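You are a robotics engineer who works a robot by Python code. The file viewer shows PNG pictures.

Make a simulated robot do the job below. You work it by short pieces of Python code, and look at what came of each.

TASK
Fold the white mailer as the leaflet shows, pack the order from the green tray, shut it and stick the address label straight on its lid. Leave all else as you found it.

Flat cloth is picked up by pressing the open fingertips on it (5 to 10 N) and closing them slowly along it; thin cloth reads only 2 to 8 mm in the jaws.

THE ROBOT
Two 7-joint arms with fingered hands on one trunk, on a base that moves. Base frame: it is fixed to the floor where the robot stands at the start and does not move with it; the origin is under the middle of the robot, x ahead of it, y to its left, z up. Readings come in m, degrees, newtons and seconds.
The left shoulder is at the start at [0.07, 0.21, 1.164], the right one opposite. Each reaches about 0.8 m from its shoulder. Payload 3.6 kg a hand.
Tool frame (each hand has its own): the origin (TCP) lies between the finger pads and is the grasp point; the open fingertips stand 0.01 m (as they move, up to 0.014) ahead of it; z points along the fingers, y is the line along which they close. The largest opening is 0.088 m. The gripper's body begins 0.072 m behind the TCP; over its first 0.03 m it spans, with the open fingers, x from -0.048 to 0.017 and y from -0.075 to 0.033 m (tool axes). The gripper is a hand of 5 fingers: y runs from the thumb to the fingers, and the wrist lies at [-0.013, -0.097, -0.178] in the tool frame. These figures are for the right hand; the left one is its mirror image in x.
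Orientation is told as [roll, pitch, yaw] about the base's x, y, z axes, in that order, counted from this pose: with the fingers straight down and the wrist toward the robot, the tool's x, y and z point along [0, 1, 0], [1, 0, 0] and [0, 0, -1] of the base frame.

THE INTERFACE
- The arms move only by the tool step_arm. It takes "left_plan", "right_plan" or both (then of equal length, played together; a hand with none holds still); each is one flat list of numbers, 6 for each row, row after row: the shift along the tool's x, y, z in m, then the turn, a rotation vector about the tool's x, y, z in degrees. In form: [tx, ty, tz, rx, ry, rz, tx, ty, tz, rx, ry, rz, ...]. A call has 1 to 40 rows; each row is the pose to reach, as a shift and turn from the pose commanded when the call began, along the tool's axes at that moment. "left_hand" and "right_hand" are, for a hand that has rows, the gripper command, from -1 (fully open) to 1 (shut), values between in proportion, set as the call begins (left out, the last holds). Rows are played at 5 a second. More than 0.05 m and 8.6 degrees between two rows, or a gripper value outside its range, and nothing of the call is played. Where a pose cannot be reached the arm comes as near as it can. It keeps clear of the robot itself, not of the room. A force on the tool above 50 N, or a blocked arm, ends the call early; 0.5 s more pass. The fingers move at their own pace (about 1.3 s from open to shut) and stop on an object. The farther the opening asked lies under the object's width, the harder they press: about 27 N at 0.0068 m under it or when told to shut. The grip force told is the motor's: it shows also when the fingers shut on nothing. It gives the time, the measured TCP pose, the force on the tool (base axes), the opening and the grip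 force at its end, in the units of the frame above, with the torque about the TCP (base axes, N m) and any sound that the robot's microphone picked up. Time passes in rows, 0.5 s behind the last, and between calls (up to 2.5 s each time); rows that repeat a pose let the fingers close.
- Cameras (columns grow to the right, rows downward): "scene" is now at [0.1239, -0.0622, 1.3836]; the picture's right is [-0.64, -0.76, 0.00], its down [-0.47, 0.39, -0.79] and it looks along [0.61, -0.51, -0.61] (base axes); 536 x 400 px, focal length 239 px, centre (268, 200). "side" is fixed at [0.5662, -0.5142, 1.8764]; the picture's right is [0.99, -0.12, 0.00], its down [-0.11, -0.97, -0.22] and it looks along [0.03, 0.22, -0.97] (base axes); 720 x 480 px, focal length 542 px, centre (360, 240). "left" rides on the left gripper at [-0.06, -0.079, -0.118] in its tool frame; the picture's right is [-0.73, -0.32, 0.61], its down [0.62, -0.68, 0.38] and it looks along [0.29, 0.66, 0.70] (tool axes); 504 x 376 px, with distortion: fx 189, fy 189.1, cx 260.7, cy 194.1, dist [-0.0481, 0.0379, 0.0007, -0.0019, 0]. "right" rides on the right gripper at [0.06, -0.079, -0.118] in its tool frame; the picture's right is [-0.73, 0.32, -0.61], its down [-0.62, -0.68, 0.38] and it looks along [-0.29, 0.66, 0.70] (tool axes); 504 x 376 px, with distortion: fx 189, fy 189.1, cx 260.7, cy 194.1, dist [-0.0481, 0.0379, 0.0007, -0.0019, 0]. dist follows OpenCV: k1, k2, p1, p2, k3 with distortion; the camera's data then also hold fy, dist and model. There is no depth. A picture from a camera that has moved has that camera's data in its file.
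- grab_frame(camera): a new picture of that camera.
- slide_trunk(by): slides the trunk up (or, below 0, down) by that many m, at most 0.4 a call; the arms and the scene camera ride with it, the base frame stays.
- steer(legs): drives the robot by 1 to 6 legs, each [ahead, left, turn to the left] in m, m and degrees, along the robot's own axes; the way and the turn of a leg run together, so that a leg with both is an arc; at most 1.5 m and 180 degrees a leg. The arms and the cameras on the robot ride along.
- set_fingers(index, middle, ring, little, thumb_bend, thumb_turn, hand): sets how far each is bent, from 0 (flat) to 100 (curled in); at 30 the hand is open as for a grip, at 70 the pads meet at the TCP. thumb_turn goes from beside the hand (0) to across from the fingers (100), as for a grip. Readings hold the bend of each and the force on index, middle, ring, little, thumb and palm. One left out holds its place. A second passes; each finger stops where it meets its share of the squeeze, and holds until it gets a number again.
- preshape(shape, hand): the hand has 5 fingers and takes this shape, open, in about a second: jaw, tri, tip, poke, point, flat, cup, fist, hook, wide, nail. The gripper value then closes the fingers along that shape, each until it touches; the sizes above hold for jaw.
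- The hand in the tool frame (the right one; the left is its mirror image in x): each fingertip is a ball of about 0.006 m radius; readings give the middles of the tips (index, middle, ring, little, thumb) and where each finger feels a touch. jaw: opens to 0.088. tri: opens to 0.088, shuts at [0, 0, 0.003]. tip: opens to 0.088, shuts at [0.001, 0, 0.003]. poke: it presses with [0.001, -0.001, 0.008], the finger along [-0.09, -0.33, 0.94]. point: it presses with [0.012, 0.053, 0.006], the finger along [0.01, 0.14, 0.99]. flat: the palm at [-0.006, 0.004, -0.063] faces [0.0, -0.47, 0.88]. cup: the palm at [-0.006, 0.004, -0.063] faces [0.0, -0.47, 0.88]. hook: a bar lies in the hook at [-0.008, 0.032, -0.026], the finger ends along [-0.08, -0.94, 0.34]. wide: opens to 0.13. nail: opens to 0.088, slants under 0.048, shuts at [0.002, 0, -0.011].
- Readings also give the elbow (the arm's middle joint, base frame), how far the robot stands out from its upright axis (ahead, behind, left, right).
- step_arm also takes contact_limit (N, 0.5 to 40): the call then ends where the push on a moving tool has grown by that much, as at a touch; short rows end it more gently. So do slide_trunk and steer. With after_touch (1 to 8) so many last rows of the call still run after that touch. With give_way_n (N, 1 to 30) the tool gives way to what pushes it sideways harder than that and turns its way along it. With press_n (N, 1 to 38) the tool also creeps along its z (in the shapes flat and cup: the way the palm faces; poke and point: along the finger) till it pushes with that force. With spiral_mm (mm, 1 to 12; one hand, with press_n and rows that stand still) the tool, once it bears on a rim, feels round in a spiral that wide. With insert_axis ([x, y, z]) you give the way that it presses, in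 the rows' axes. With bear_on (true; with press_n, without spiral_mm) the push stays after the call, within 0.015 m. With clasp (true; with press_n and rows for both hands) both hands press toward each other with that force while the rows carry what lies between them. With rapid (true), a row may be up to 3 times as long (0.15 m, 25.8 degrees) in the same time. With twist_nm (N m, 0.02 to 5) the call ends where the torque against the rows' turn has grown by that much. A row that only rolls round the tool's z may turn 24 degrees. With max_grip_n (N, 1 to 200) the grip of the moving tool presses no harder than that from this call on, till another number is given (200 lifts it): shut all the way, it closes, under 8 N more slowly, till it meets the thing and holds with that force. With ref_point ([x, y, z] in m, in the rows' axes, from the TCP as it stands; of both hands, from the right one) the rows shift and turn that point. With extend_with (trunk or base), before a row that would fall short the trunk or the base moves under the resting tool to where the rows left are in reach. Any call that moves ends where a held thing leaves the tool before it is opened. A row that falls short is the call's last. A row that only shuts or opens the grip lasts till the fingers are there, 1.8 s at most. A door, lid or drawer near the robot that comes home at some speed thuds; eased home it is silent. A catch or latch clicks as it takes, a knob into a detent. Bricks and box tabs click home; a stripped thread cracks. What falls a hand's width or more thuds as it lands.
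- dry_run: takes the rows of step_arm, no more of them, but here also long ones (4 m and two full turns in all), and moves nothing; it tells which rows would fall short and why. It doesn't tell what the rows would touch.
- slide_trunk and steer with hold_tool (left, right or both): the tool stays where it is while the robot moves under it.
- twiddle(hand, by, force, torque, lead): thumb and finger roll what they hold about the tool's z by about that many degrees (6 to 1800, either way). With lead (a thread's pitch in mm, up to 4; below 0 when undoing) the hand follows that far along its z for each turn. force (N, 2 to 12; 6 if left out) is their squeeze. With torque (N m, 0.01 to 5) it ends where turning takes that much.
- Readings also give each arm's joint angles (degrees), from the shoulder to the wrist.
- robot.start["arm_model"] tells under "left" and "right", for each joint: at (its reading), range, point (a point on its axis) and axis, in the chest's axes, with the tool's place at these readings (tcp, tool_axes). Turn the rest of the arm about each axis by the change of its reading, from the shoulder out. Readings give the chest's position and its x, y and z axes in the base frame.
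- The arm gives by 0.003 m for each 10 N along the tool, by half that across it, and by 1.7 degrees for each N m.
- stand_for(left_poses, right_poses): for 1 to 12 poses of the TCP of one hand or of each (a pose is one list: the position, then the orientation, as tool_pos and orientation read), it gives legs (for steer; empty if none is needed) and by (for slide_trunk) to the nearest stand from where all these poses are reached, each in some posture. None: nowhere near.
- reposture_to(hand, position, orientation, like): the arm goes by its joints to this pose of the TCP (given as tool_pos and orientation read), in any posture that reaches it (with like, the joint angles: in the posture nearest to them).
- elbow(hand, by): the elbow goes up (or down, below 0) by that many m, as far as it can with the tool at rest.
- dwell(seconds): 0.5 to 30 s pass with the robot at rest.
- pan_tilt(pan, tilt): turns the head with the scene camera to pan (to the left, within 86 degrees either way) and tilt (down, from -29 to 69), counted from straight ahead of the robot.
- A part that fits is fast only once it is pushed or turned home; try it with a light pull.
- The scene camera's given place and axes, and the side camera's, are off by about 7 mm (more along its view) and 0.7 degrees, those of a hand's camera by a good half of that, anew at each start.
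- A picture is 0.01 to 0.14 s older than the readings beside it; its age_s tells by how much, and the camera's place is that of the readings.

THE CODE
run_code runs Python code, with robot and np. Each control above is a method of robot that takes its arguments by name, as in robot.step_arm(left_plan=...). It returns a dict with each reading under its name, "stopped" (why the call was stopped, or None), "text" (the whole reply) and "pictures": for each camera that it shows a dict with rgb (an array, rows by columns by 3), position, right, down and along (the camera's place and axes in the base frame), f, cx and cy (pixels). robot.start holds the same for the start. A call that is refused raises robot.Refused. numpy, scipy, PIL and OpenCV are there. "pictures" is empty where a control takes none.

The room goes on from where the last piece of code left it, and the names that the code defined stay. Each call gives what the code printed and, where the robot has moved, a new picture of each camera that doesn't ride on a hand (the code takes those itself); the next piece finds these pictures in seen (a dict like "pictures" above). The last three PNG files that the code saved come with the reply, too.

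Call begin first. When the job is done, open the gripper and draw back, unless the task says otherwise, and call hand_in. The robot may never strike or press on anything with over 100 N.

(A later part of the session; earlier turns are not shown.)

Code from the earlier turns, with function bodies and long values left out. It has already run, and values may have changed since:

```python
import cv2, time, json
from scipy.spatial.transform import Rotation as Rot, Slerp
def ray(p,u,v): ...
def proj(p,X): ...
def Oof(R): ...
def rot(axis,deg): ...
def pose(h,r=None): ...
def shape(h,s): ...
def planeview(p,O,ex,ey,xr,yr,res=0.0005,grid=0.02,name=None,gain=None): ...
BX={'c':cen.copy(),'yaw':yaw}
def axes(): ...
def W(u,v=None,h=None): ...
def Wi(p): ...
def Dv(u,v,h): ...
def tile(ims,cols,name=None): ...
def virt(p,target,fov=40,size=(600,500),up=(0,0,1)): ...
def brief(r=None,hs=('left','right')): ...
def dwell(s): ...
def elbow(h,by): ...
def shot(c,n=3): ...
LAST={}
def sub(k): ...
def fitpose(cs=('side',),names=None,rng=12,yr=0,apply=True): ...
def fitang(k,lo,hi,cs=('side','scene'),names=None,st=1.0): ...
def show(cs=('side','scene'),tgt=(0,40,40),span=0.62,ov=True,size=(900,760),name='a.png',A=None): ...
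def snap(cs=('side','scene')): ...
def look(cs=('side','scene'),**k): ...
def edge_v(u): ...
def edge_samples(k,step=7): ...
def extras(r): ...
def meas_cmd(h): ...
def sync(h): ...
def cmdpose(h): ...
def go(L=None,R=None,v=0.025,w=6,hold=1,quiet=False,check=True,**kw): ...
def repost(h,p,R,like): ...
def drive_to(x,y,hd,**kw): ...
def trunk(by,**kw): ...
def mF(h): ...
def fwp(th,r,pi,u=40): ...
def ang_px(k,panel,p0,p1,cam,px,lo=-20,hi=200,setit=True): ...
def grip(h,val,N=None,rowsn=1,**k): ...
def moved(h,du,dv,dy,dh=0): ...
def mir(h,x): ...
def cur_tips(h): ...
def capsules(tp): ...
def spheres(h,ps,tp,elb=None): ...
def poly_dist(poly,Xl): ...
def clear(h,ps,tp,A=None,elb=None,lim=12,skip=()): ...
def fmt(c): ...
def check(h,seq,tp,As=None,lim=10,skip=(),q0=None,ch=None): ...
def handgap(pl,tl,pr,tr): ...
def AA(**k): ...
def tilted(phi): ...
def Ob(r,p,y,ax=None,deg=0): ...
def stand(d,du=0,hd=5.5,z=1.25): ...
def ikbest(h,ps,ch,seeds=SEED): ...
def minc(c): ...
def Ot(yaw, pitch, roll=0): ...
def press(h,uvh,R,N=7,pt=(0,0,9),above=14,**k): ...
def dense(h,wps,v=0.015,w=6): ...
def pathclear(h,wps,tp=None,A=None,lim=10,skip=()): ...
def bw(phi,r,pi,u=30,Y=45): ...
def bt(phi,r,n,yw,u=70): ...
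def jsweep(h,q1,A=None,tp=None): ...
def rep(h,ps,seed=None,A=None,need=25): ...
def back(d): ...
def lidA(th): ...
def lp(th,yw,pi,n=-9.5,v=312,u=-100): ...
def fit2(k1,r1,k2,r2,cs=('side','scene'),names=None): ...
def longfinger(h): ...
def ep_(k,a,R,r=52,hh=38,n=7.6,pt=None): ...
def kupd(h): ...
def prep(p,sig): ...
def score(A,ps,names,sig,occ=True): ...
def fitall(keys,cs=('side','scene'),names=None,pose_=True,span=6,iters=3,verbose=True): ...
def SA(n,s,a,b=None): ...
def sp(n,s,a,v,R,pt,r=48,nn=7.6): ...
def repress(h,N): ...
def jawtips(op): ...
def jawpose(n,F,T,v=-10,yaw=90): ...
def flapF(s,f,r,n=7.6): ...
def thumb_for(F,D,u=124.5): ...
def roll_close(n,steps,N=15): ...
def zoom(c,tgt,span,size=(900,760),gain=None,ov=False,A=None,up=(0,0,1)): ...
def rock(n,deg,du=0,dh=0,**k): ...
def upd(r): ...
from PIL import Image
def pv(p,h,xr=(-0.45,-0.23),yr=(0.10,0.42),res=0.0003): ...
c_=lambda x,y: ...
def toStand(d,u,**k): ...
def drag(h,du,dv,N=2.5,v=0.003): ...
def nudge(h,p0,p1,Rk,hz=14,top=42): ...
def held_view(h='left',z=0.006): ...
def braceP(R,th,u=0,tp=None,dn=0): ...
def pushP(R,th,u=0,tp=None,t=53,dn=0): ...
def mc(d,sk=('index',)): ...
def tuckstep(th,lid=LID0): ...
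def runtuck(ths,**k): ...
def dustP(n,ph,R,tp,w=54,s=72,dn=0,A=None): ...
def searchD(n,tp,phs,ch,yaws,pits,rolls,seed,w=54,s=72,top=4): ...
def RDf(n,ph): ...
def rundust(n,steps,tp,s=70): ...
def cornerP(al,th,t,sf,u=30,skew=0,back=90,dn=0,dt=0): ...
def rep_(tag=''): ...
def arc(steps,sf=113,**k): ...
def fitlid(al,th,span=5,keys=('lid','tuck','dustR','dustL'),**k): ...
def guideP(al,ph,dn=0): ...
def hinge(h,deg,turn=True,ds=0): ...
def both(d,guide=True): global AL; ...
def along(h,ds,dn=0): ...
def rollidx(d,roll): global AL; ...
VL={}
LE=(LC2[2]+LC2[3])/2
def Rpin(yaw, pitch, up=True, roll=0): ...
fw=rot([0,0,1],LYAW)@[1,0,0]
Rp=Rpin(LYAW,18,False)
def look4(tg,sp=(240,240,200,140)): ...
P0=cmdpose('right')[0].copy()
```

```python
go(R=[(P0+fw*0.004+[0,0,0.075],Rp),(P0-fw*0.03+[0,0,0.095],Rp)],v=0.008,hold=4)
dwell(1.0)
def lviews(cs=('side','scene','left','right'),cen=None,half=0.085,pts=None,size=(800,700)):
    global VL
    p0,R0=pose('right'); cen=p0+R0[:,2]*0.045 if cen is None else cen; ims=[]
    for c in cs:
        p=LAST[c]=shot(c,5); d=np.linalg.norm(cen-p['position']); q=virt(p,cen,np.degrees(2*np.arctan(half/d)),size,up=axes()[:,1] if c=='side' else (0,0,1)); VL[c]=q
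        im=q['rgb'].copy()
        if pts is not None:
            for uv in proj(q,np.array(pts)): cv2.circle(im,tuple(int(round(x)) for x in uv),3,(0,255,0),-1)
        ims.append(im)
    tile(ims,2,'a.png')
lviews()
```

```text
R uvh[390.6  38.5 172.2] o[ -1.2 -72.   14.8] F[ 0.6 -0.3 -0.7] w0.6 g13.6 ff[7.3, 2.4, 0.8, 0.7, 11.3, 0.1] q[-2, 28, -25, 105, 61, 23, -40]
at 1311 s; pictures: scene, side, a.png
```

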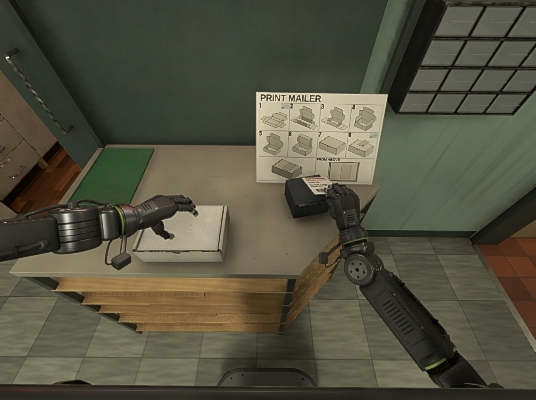

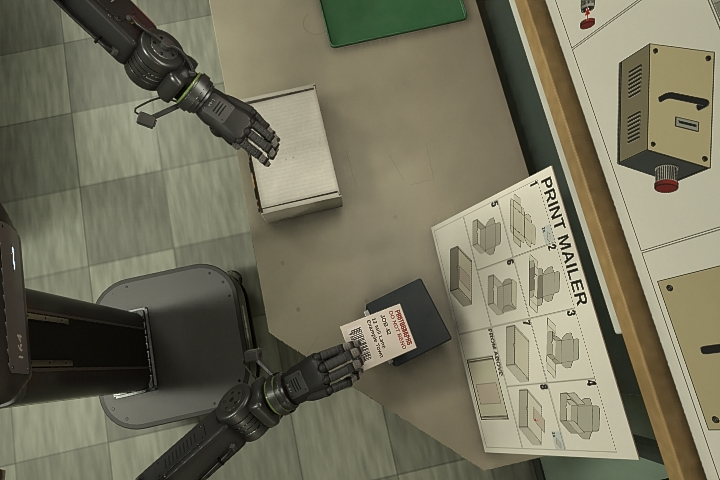

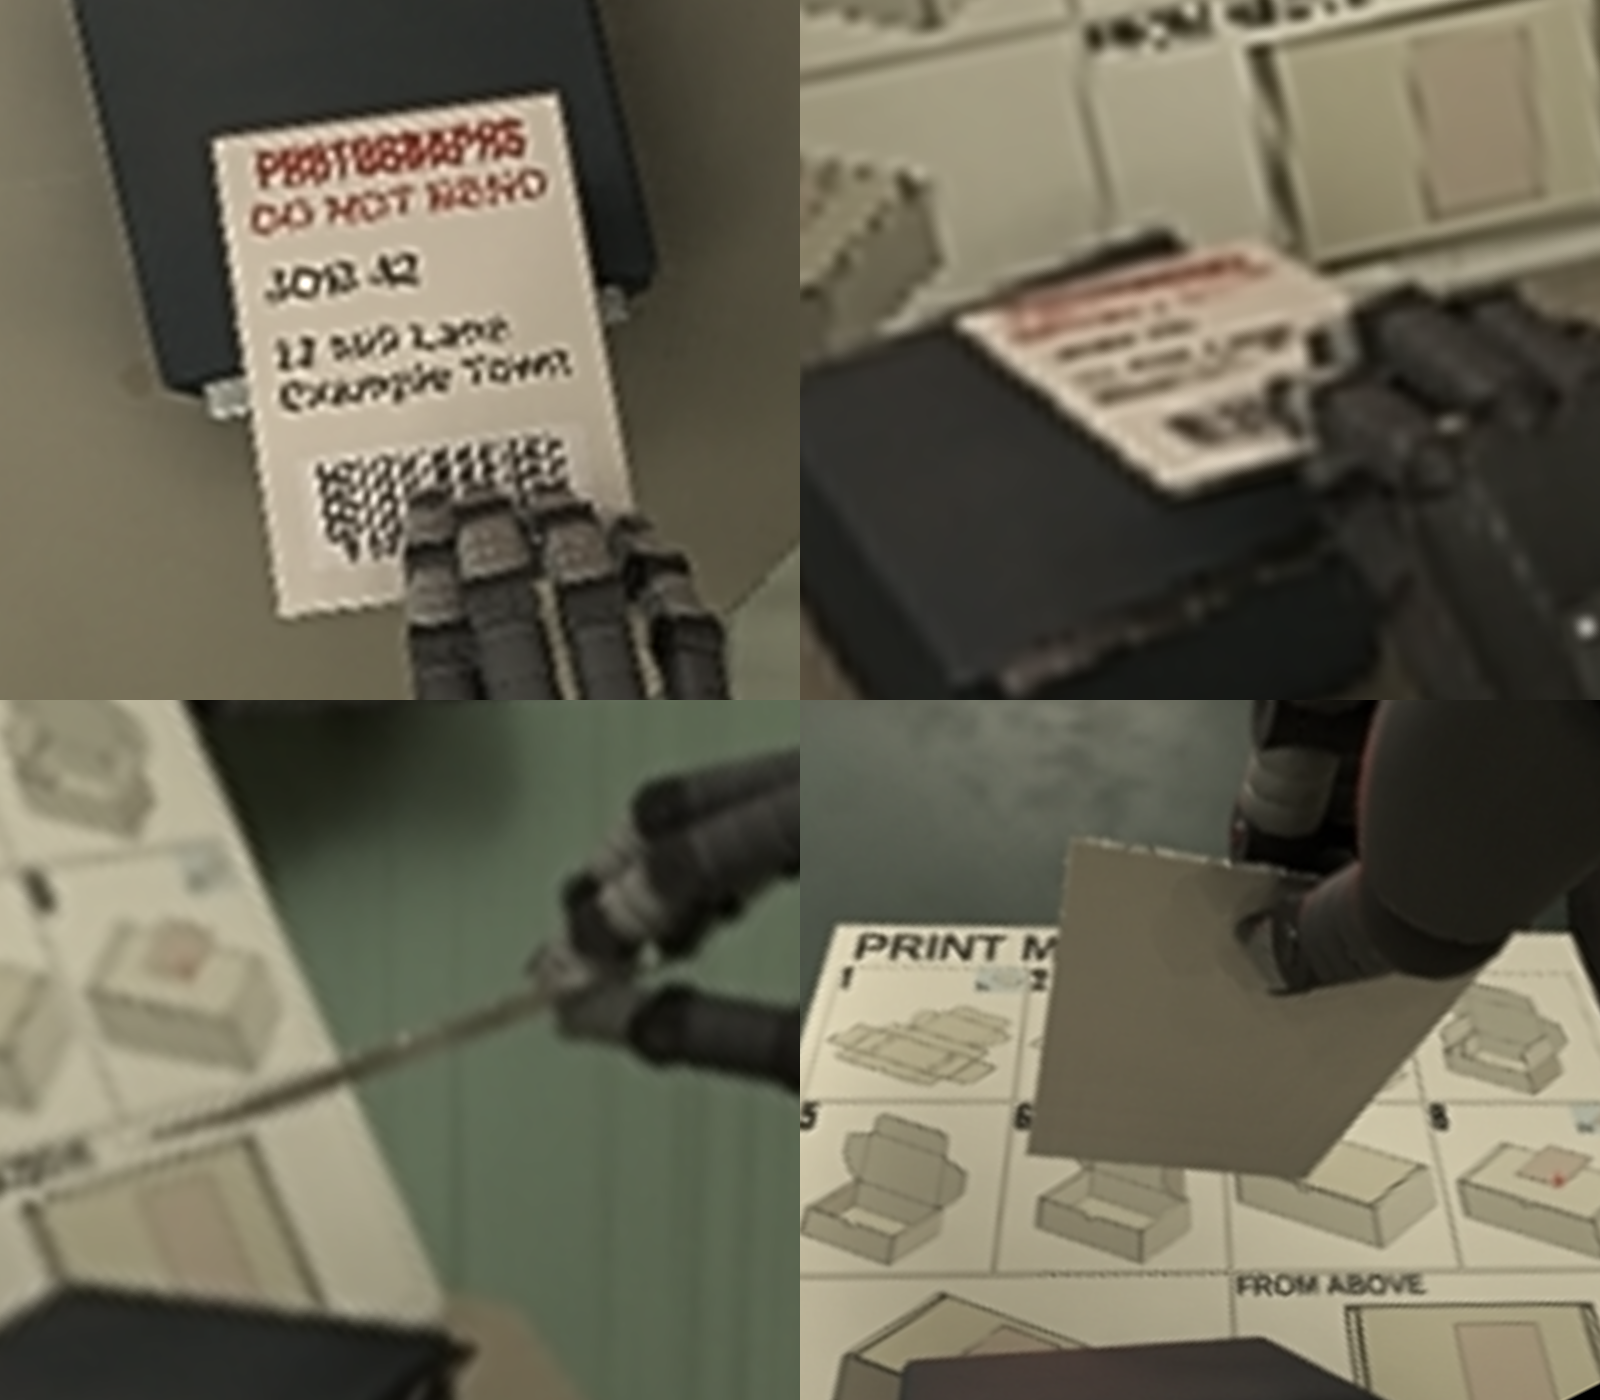

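```python
from scipy.optimize import least_squares
LCN=np.array([(-38,57.5,0),(38,57.5,0),(38,-57.5,0),(-38,-57.5,0)])/1000  # TL,TR,BR,BL in label frame (x right, y text-up, z normal)
def fitlabel(obs,c0,R0):
    def mk(x): return c0+x[:3]/1000, Rot.from_rotvec(np.radians(x[3:])).as_matrix()@R0
    def res(x):
        c,R=mk(x); out=[]
        for cam,dd in obs.items():
            for i,uv in dd.items():
                o,d=ray(VL[cam],*uv); out+=list(np.cross(c+R@LCN[i]-o,d)*1000)
        return out
    s=least_squares(res,np.zeros(6)); c,R=mk(s.x); print('res mm',np.round(np.linalg.norm(np.reshape(s.fun,(-1,3)),axis=1),1))
    return c,R
def ldesc(c,R):
    A=axes().T@R; print(' centre',Wi(c).round(1),'yaw %.1f pitch(down) %.1f roll(right low) %.1f'%(np.degrees(np.arctan2(-A[0,1],A[1,1])),-np.degrees(np.arcsin(A[2,1])),-np.degrees(np.arcsin(A[2,0]))),'xyaw %.1f'%np.degrees(np.arctan2(A[1,0],A[0,0])))
    print(' corners',[Wi(c+R@x).round(1).tolist() for x in LCN])
p0,R0=pose('right'); Rl0=np.stack([-R0[:,0],R0[:,2],R0[:,1]],1); print(np.linalg.det(Rl0))
obs={'side':{0:(213,139),1:(558,91),3:(278,619)},'scene':{0:(155,320),1:(465,243),3:(372,492)},'right':{0:(229,453),1:(506,478),3:(271,140)}}
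c,R=fitlabel(obs,p0+R0[:,2]*0.045,Rl0); ldesc(c,R)
HL=(R0.T@(c-p0),R0.T@R); print(HL[0]*1000,HL[1].round(3))
for k in ('side','right'):
    c1,R1=fitlabel({k:obs[k]},c,R); ldesc(c1,R1)
```

```text
1.0000000000000002
res mm [0.3 1.  0.5 1.4 1.1 0.4 0.9 0.6 0.3]
 centre [385.3  80.3 155.9] yaw 9.7 pitch(down) 23.4 roll(right low) 5.0 xyaw 7.6
 corners [[338.9, 127.3, 136.3], [413.9, 137.3, 129.8], [431.7, 33.2, 175.4], [356.7, 23.3, 182.0]]
[-4.6447 -2.6687 44.7622] [[-0.99  -0.061 -0.128]
 [-0.122 -0.095  0.988]
 [-0.073  0.994  0.086]]
res mm [0. 0. 0.]
 centre [385.4  80.7 161.5] yaw 9.8 pitch(down) 24.4 roll(right low) 3.8 xyaw 8.1
 corners [[339.0, 127.0, 140.3], [414.0, 137.7, 135.2], [431.9, 34.5, 182.7], [356.8, 23.8, 187.7]]
res mm [0. 0. 0.]
 centre [385.7  81.3 156.4] yaw 9.5 pitch(down) 23.4 roll(right low) 5.1 xyaw 7.3
 corners [[339.4, 128.6, 137.0], [414.5, 138.1, 130.2], [431.9, 34.1, 175.9], [356.8, 24.5, 182.7]]
at 1311 s; pictures: none, as the robot has not moved
```

```python
toStand(0.5,-0.06)
brief(hs=['left','right'])
def Rlab(yaw,pitch,roll=0): return axes()@rot([0,0,1],yaw+1e-9)@rot([1,0,0],-pitch+1e-9)@rot([0,1,0],roll+1e-9)
def toolfor(faredge_uvh,yaw=0,pitch=18,roll=0):
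    Rl=Rlab(yaw,pitch,roll); c=W(faredge_uvh)-Rl@np.array([0,0.0575,0]); R=Rl@HL[1].T; return (c-R@HL[0],R)
for hh in (110,69): 
    ps=toolfor((20,57,hh)); print(Wi(ps[0]).round(1),Oof(ps[1])); check('right',[ps],cur_tips('right'),lim=20)
snap(); show(tgt=(0,0,70),span=0.5)
```

```text
None [-0.0267, -0.1133, 6.0] [ -49. -499.    0.]
 L uvh[-249.9  -60.5  169. ] o[  0. -20. -45.] F[-0.4 -0.3 -0.2] w60.2 g0.1 ff[0.0, 0.0, 0.0, 0.0, 0.1, 0.0] q[111, 76, -142, 128, 20, -9, 58]
 R uvh[102.3  38.7 172.2] o[ -1.4 -72.1  15. ] F[ 0.1 -0.7  0.4] w0.6 g14.4 ff[8.7, 2.1, 0.8, 0.1, 11.7, 0.0] q[-2, 28, -25, 105, 61, 23, -40]
[ 18.3 -41.1 139.9] [-24.4993 -75.6949  35.9246]
  0 r ik 0mm m39 q[-11, 16, -35, 104, 49, 40, -55] | 
[ 18.3 -41.1  98.9] [-24.4993 -75.6949  35.9246]
  0 r ik 0mm m35 q[-9, 15, -37, 94, 45, 46, -48] | thumb-front:2 thumb-tuck:5 thumb-lid:5
at 1313 s; pictures: scene, side, a.png
```

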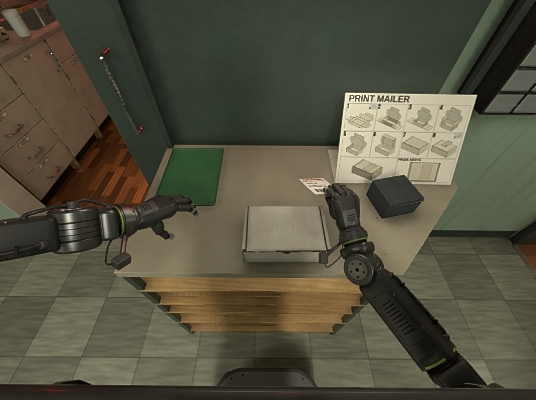

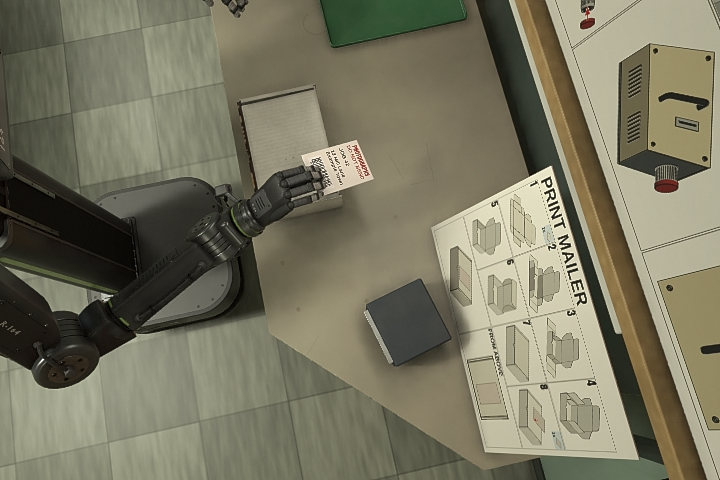

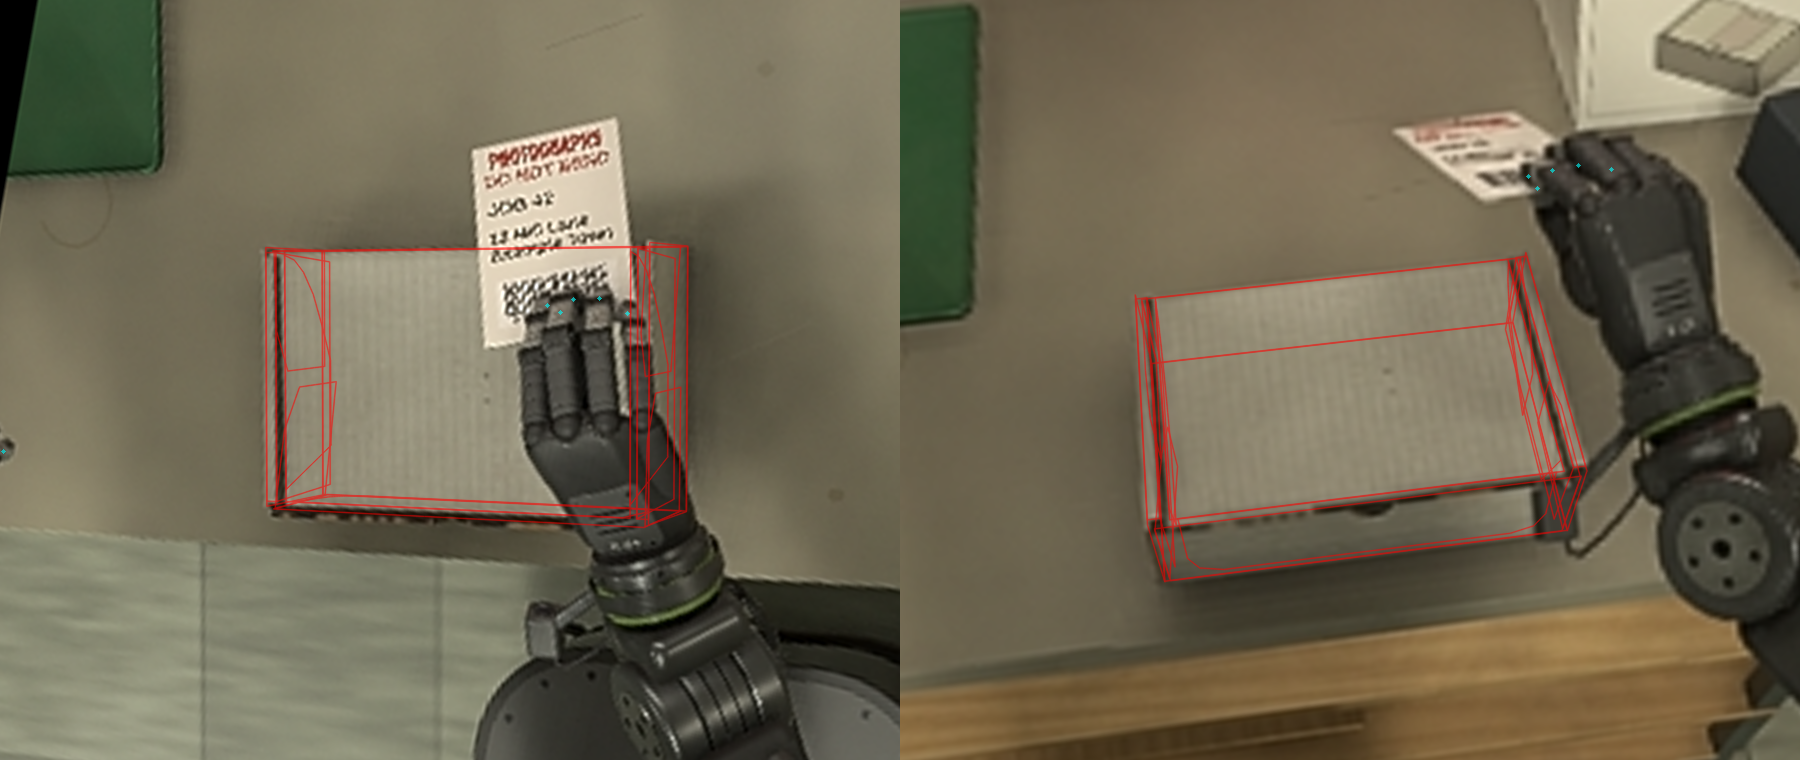

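```python
elbow('left',-0.14); sync('left'); brief(hs=['left'])
shape('left','poke')
RLp=Ot(-70,-35,0)
check('left',[(W(-120,20,140),RLp),(W(20,47,78),RLp)],'poke',lim=20)
go(L=(W(-110,20,135),RLp),R=toolfor((20,57,125),pitch=20),v=0.015,hold=2)
go(R=toolfor((20,57,88),pitch=20),v=0.008,hold=4)
def labpts():
    p0,R0=pose('right'); return [p0+R0@(HL[0]+HL[1]@x) for x in LCN]
print([Wi(x).round(1) for x in labpts()])
lviews(pts=labpts(),half=0.1)
```

```text
! left hand out of reach, approached as far as the arm can: row 1
None [0.0351, 0.4015, 1.2055]
 L uvh[-249.4  -59.3  170.4] o[  0. -20. -45.] F[ 0.4  0.3 -0.5] w60.2 g0.1 ff[0.1, 0.0, 0.0, 0.1, 0.0, 0.0] q[14, 76, -36, 128, 64, -25, 2]
 L uvh[-249.4  -59.3  170.4] o[  0. -20. -45.] F[ 0.4  0.3 -0.5] w60.2 g0.1 ff[0.1, 0.0, 0.0, 0.1, 0.0, 0.0] q[14, 76, -36, 128, 64, -25, 2]
  0 l ik 0mm m39 q[29, 39, -40, 95, 104, -42, -61] | 
  1 l ik 0mm m38 q[34, 15, -48, 74, 94, -35, -65] | index-lid:-2 thumb-lid:5 index-back:19
 L uvh[-110.2   19.5  135.7] o[  0.1 -35.2 -70. ] F[-0.3 -0.4  0.3] w0.2 g0.1 ff[0.0, 0.1, 0.0, 0.1, 0.0, 0.1] q[30, 39, -42, 95, 105, -40, -62]
 R uvh[ 19.4 -41.2 159.6] o[-20.8 -73.8  26.1] F[ 0.1 -0.5 -0.3] w0.0 g13.8 ff[8.9, 2.2, 1.6, 0.0, 12.8, 0.0] q[-15, 13, -31, 110, 50, 31, -58]
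 R uvh[ 19.6 -40.  122. ] o[-20.8 -73.8  25.7] F[ 0.3 -0.2  0. ] w0.0 g13.3 ff[8.8, 1.9, 1.6, 0.0, 12.2, 0.1] q[-12, 15, -35, 102, 48, 39, -54]
[array([-16.5,  57. ,  88.4]), array([59.5, 56.8, 88.4]), array([ 59.2, -51.2, 128. ]), array([-16.8, -51. , 128. ])]
at 1322 s; pictures: scene, side, a.png
```

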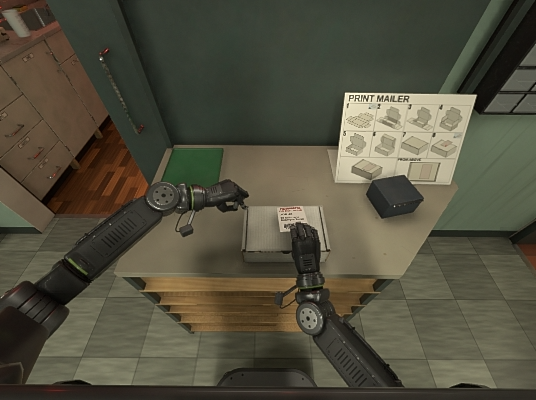

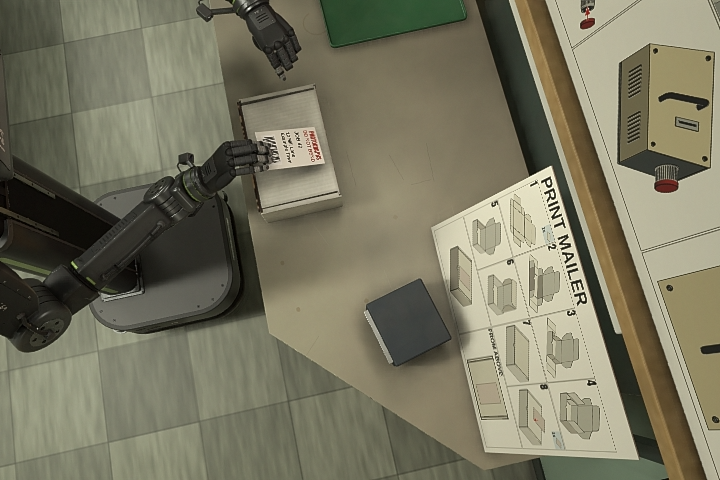

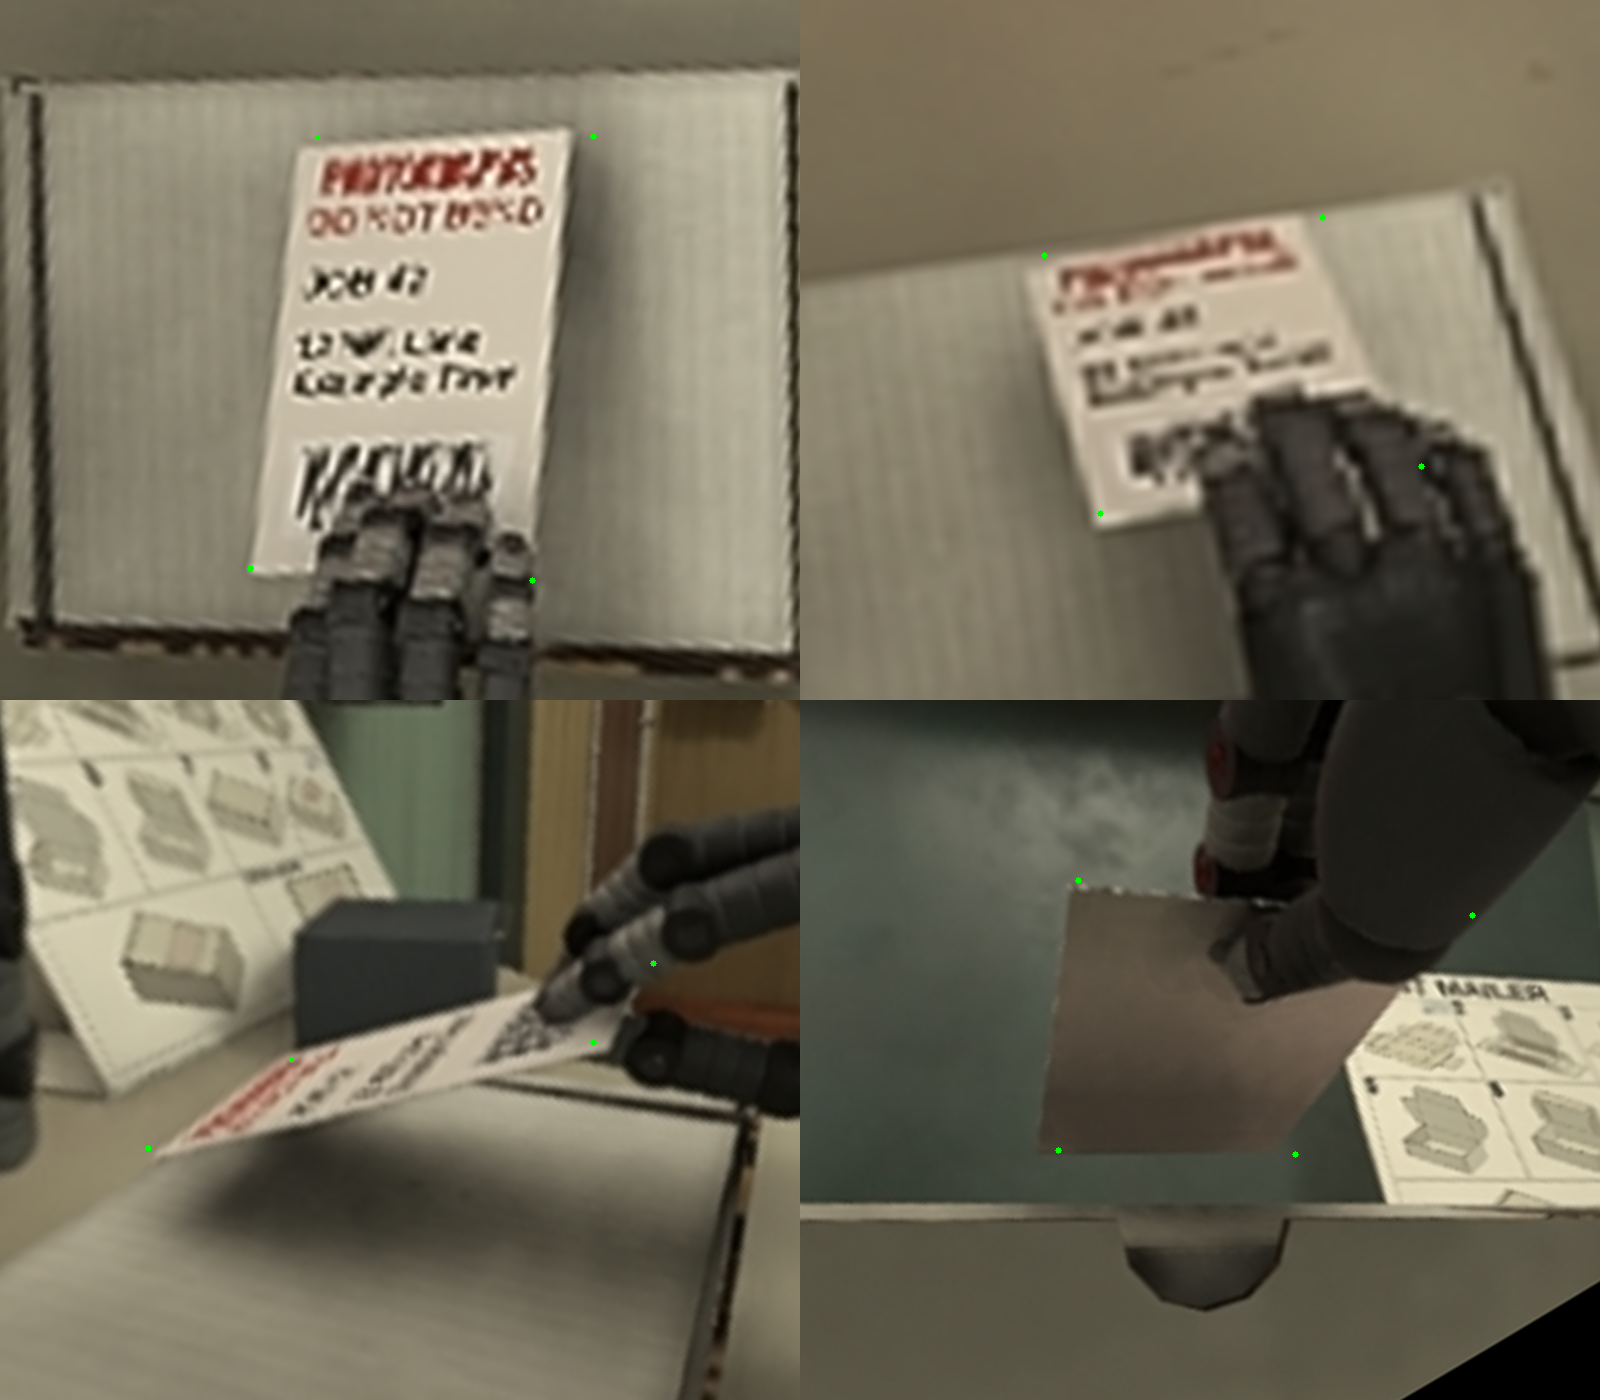

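```python
obs={'side':{0:(299,146),1:(572,129),3:(251,574)},'scene':{0:(224,268),1:(500,217),3:(296,528)},'left':{0:(153,459),3:(593,352)},'right':{0:(238,454),1:(479,449),3:(270,186)}}
p0,R0=pose('right')
c,R=fitlabel(obs,p0+R0@HL[0],R0@HL[1]); ldesc(c,R)
for k in ('side','right'):
    c1,R1=fitlabel({k:obs[k]},c,R); ldesc(c1,R1)
def lidview(c='side',h=69,res=0.00025,xr=(-0.13,0.13),yr=(-0.095,0.095),gain=(40,230),grid=None):
    return planeview(LAST[c],W(0,0,h),axes()[:,0],axes()[:,1],xr,yr,res=res,grid=grid,gain=gain)
def edgefit(im,kind,pos,rng,pol,res=0.25,xr=(-130,130),yr=(-95,95),half=6,ridge=False):
    g=im.astype(float).mean(2); g=cv2.GaussianBlur(g,(0,0),2); T=[];S=[]
    for t in np.arange(rng[0],rng[1],2.0):
        s=np.arange(pos-half,pos+half,res)
        if kind=='v': prof=np.mean([g[int(round((yr[1]-t-dt)/res)),np.round((s-xr[0])/res).astype(int)] for dt in (-1,0,1)],0)
        else: prof=np.mean([g[np.round((yr[1]-s)/res).astype(int),int(round((t+dt-xr[0])/res))] for dt in (-1,0,1)],0)
        d=-prof if ridge else np.gradient(prof)*pol
        k=np.argmax(d); lo,hi=max(k-6,0),min(k+7,len(s)); w=np.clip(d[lo:hi]-d[lo:hi].min(),0,None)**2; T.append(t); S.append((s[lo:hi]*w).sum()/w.sum())
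    T,S=np.array(T),np.array(S); ok=np.ones(len(T),bool)
    for _ in range(3):
        a,b=np.polyfit(T[ok],S[ok],1); e=S-a*T-b; ok=np.abs(e)<max(2*e[ok].std(),0.3)
    ang=np.degrees(np.arctan(a))*(-1 if kind=='v' else 1)
    return round(b,1),round(ang,2),round(e[ok].std(),2)
im=lidview(); Image.fromarray(lidview(grid=0.02)).save('a.png')
print('back edge',edgefit(im,'h',76,(-100,100),-1)); print('front edge',edgefit(im,'h',-73,(-100,-20),1),edgefit(im,'h',-73,(60,100),1))
print('left gap',edgefit(im,'v',-108,(-65,65),0,ridge=True),'right gap',edgefit(im,'v',108,(-65,65),0,ridge=True))
```

```text
res mm [0.4 0.4 0.9 0.4 1.  0.4 2.3 1.9 0.6 0.8 0.4]
 centre [ 18.    2.5 107.7] yaw 2.0 pitch(down) 19.9 roll(right low) -1.6 xyaw 2.6
 corners [[-21.8, 54.8, 87.1], [54.1, 58.2, 89.2], [57.9, -49.9, 128.4], [-18.0, -53.3, 126.3]]
res mm [0. 0. 0.]
 centre [ 17.4   2.9 105. ] yaw 3.0 pitch(down) 20.5 roll(right low) -0.0 xyaw 3.0
 corners [[-23.3, 54.7, 84.8], [52.6, 58.7, 84.9], [58.1, -48.9, 125.3], [-17.8, -52.8, 125.2]]
res mm [0. 0. 0.]
 centre [ 17.6  -1.1 106.9] yaw 2.2 pitch(down) 18.8 roll(right low) -2.1 xyaw 2.9
 corners [[-22.4, 51.4, 86.9], [53.5, 55.2, 89.8], [57.6, -53.6, 126.8], [-18.2, -57.4, 124.0]]
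back edge (np.float64(72.5), np.float64(0.36), np.float64(0.19))
front edge (np.float64(-73.1), np.float64(0.64), np.float64(0.17)) (np.float64(-73.0), np.float64(0.1), np.float64(0.11))
left gap (np.float64(-108.7), np.float64(0.99), np.float64(0.15)) right gap (np.float64(106.1), np.float64(0.66), np.float64(0.12))
at 1322 s; pictures: a.png
```

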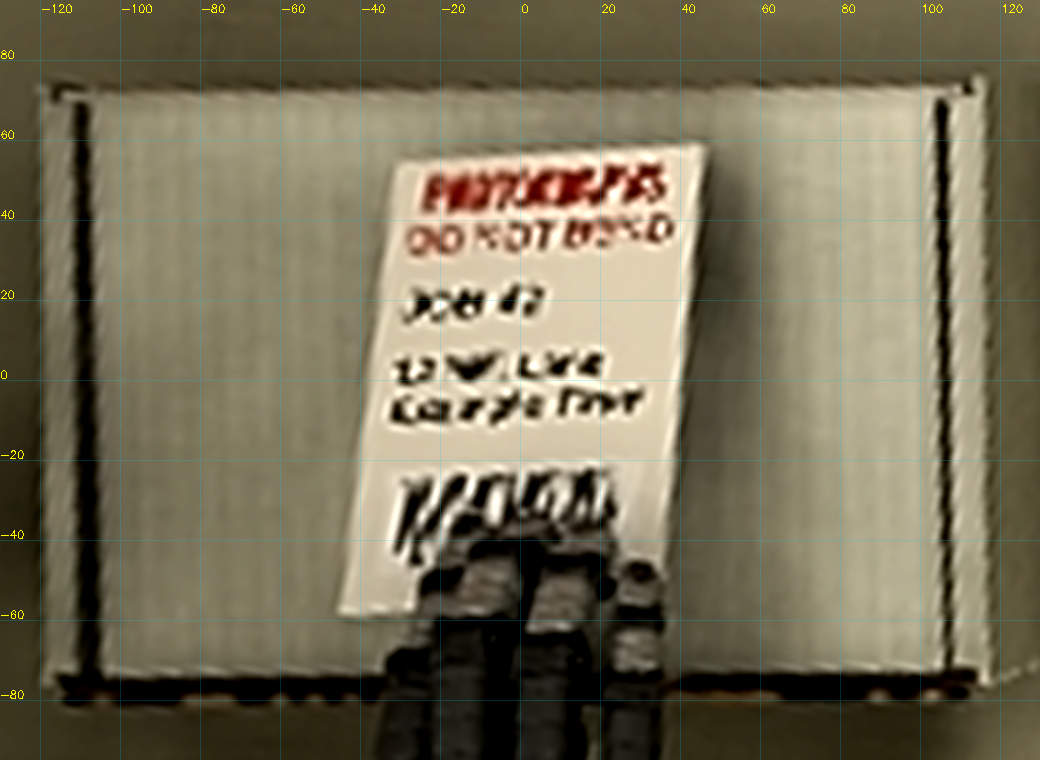

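```python
c=c+(axes()@np.array([-0.3,0.2,-1]))/1000; R=axes()@rot([0,0,1],2.8)@rot([1,0,0],-20.1)@rot([0,1,0],-1.2)
HL=(R0.T@(c-p0),R0.T@R)
BX['c']=W(-1,-0.8,0); BX['yaw']=BX['yaw']+0.5
RLp=Ot(-70,-35,0)
ps=toolfor((20,57,75),pitch=19); check('right',[ps],cur_tips('right'),lim=20)
go(L=(W(-45,48,112),RLp),R=ps,v=0.012,hold=3)
lviews(pts=labpts(),half=0.1)
im=lidview(h=75); Image.fromarray(lidview(h=75,grid=0.02)).save('b.png')
print('far edge',edgefit(im,'h',57,(-10,52),-1))
```

```text
0 r ik 0mm m36 q[-11, 14, -36, 97, 48, 45, -52] | thumb-front:14 thumb-tuck:16 thumb-lid:16
 L uvh[-44.2  48.  110. ] o[  0.  -35.2 -70.4] F[0.5 0.6 0.2] w0.2 g0.0 ff[0.1, 0.0, 0.1, 0.0, 0.1, 0.1] q[34, 27, -47, 84, 99, -38, -62]
 R uvh[ 21.  -39.6 109.4] o[-18.6 -75.1  20.6] F[-0.5 -0.1  0.3] w0.0 g13.7 ff[8.8, 1.9, 1.3, 0.1, 12.3, 0.0] q[-11, 13, -36, 97, 47, 44, -52]
far edge (np.float64(56.1), np.float64(-0.0), np.float64(0.17))
at 1324 s; pictures: scene, side, a.png, b.png
```

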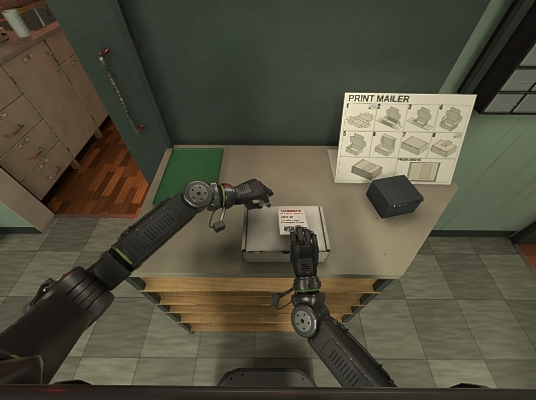

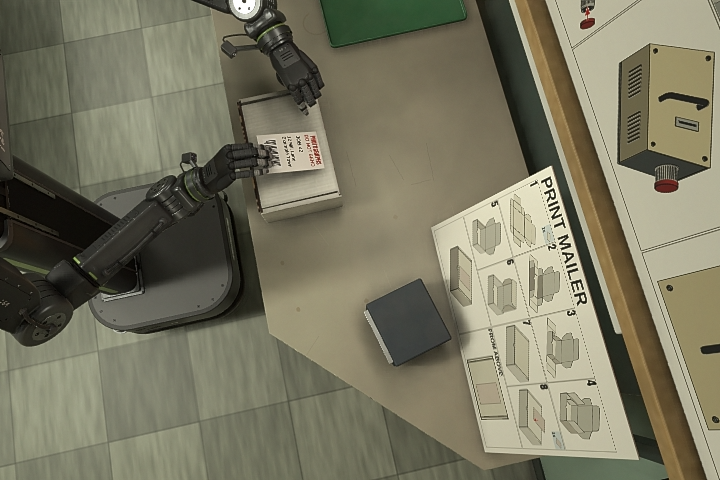

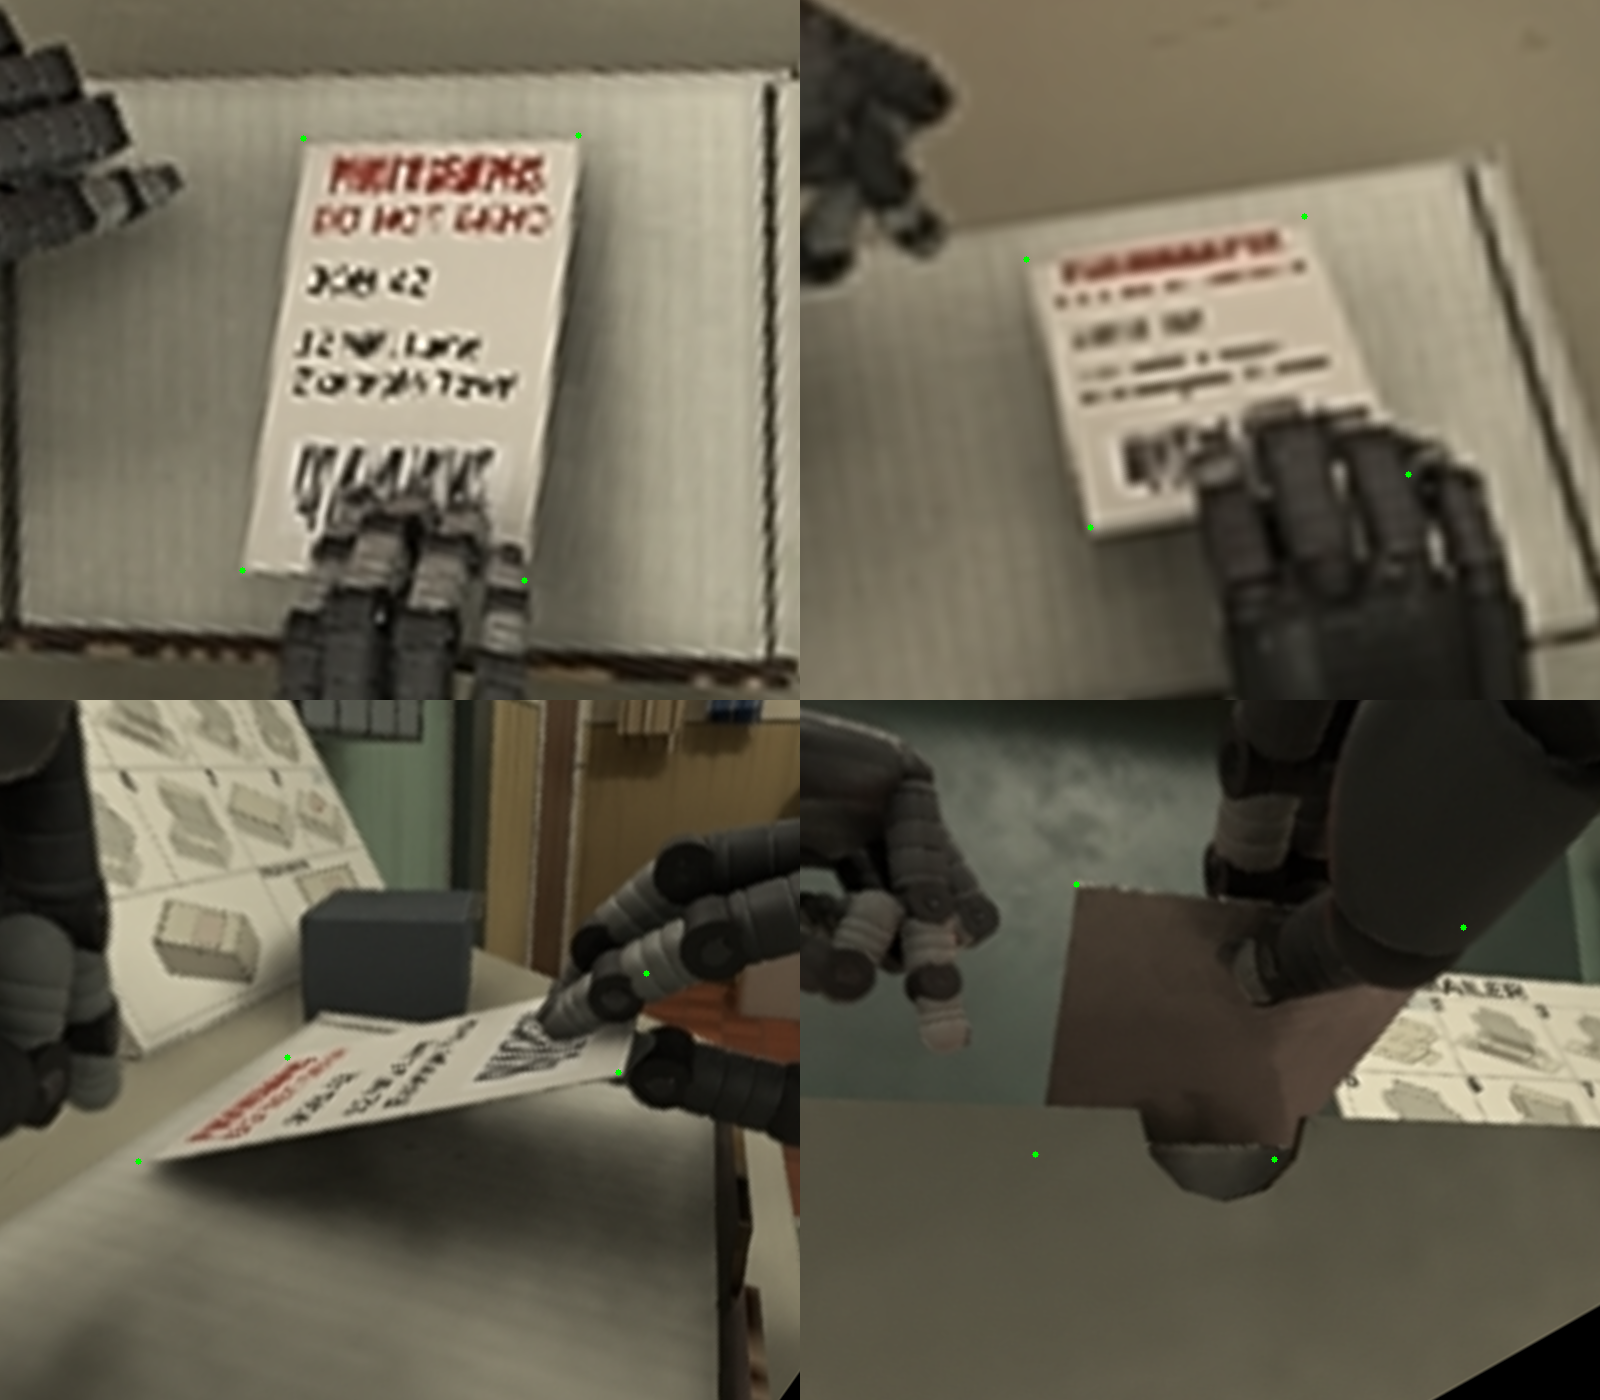

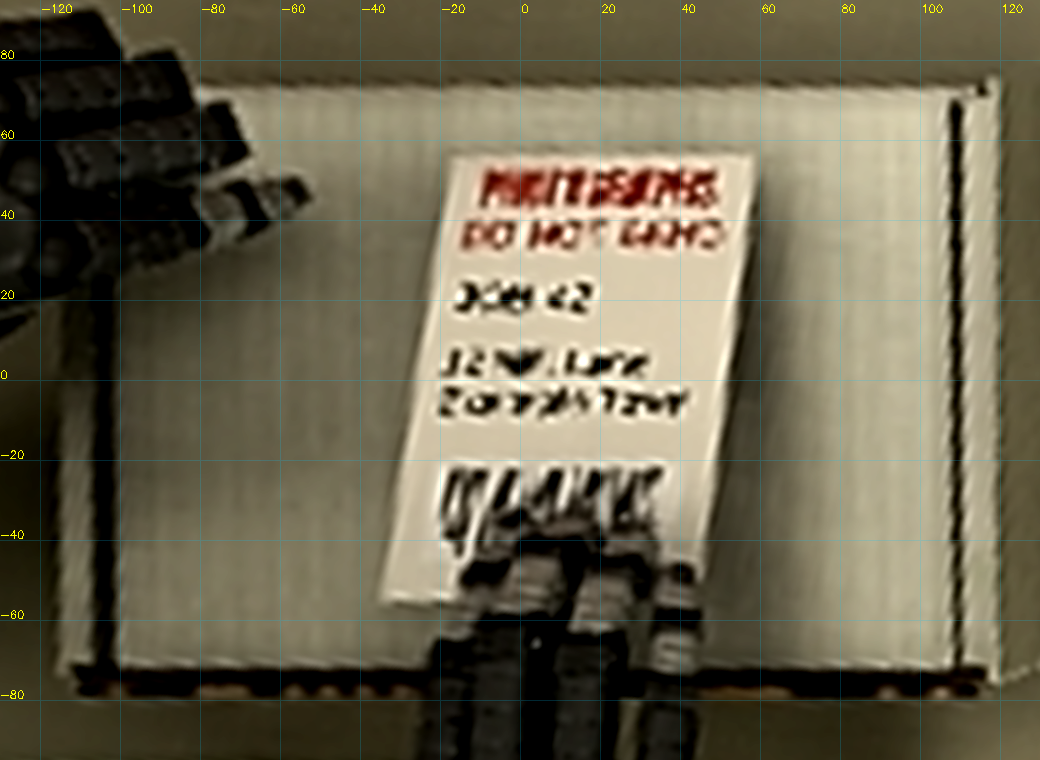

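```python
p,Rr=cmdpose('right')
go(R=(p+Dv(0,0.5,-7) if False else p+axes()@np.array([0,0.0005,-0.007]),Rr),v=0.002,contact_limit=2,hold=3)
lviews(pts=labpts(),half=0.1)
im=lidview(h=69); Image.fromarray(lidview(h=69,grid=0.02)).save('b.png')
print('far edge',edgefit(im,'h',57,(-10,52),-1),'back edge',edgefit(im,'h',74,(-60,100),-1))
```

```text
R uvh[ 19.7 -40.3 100.9] o[-18.5 -75.3  20.3] F[-0.   0.6  0. ] w0.0 g14.3 ff[9.2, 2.3, 1.0, 0.0, 12.2, 0.0] q[-11, 13, -36, 95, 46, 46, -51]
far edge (np.float64(55.1), np.float64(0.61), np.float64(3.19)) back edge (np.float64(73.3), np.float64(-0.06), np.float64(0.2))
at 1326 s; pictures: scene, side, a.png, b.png
```

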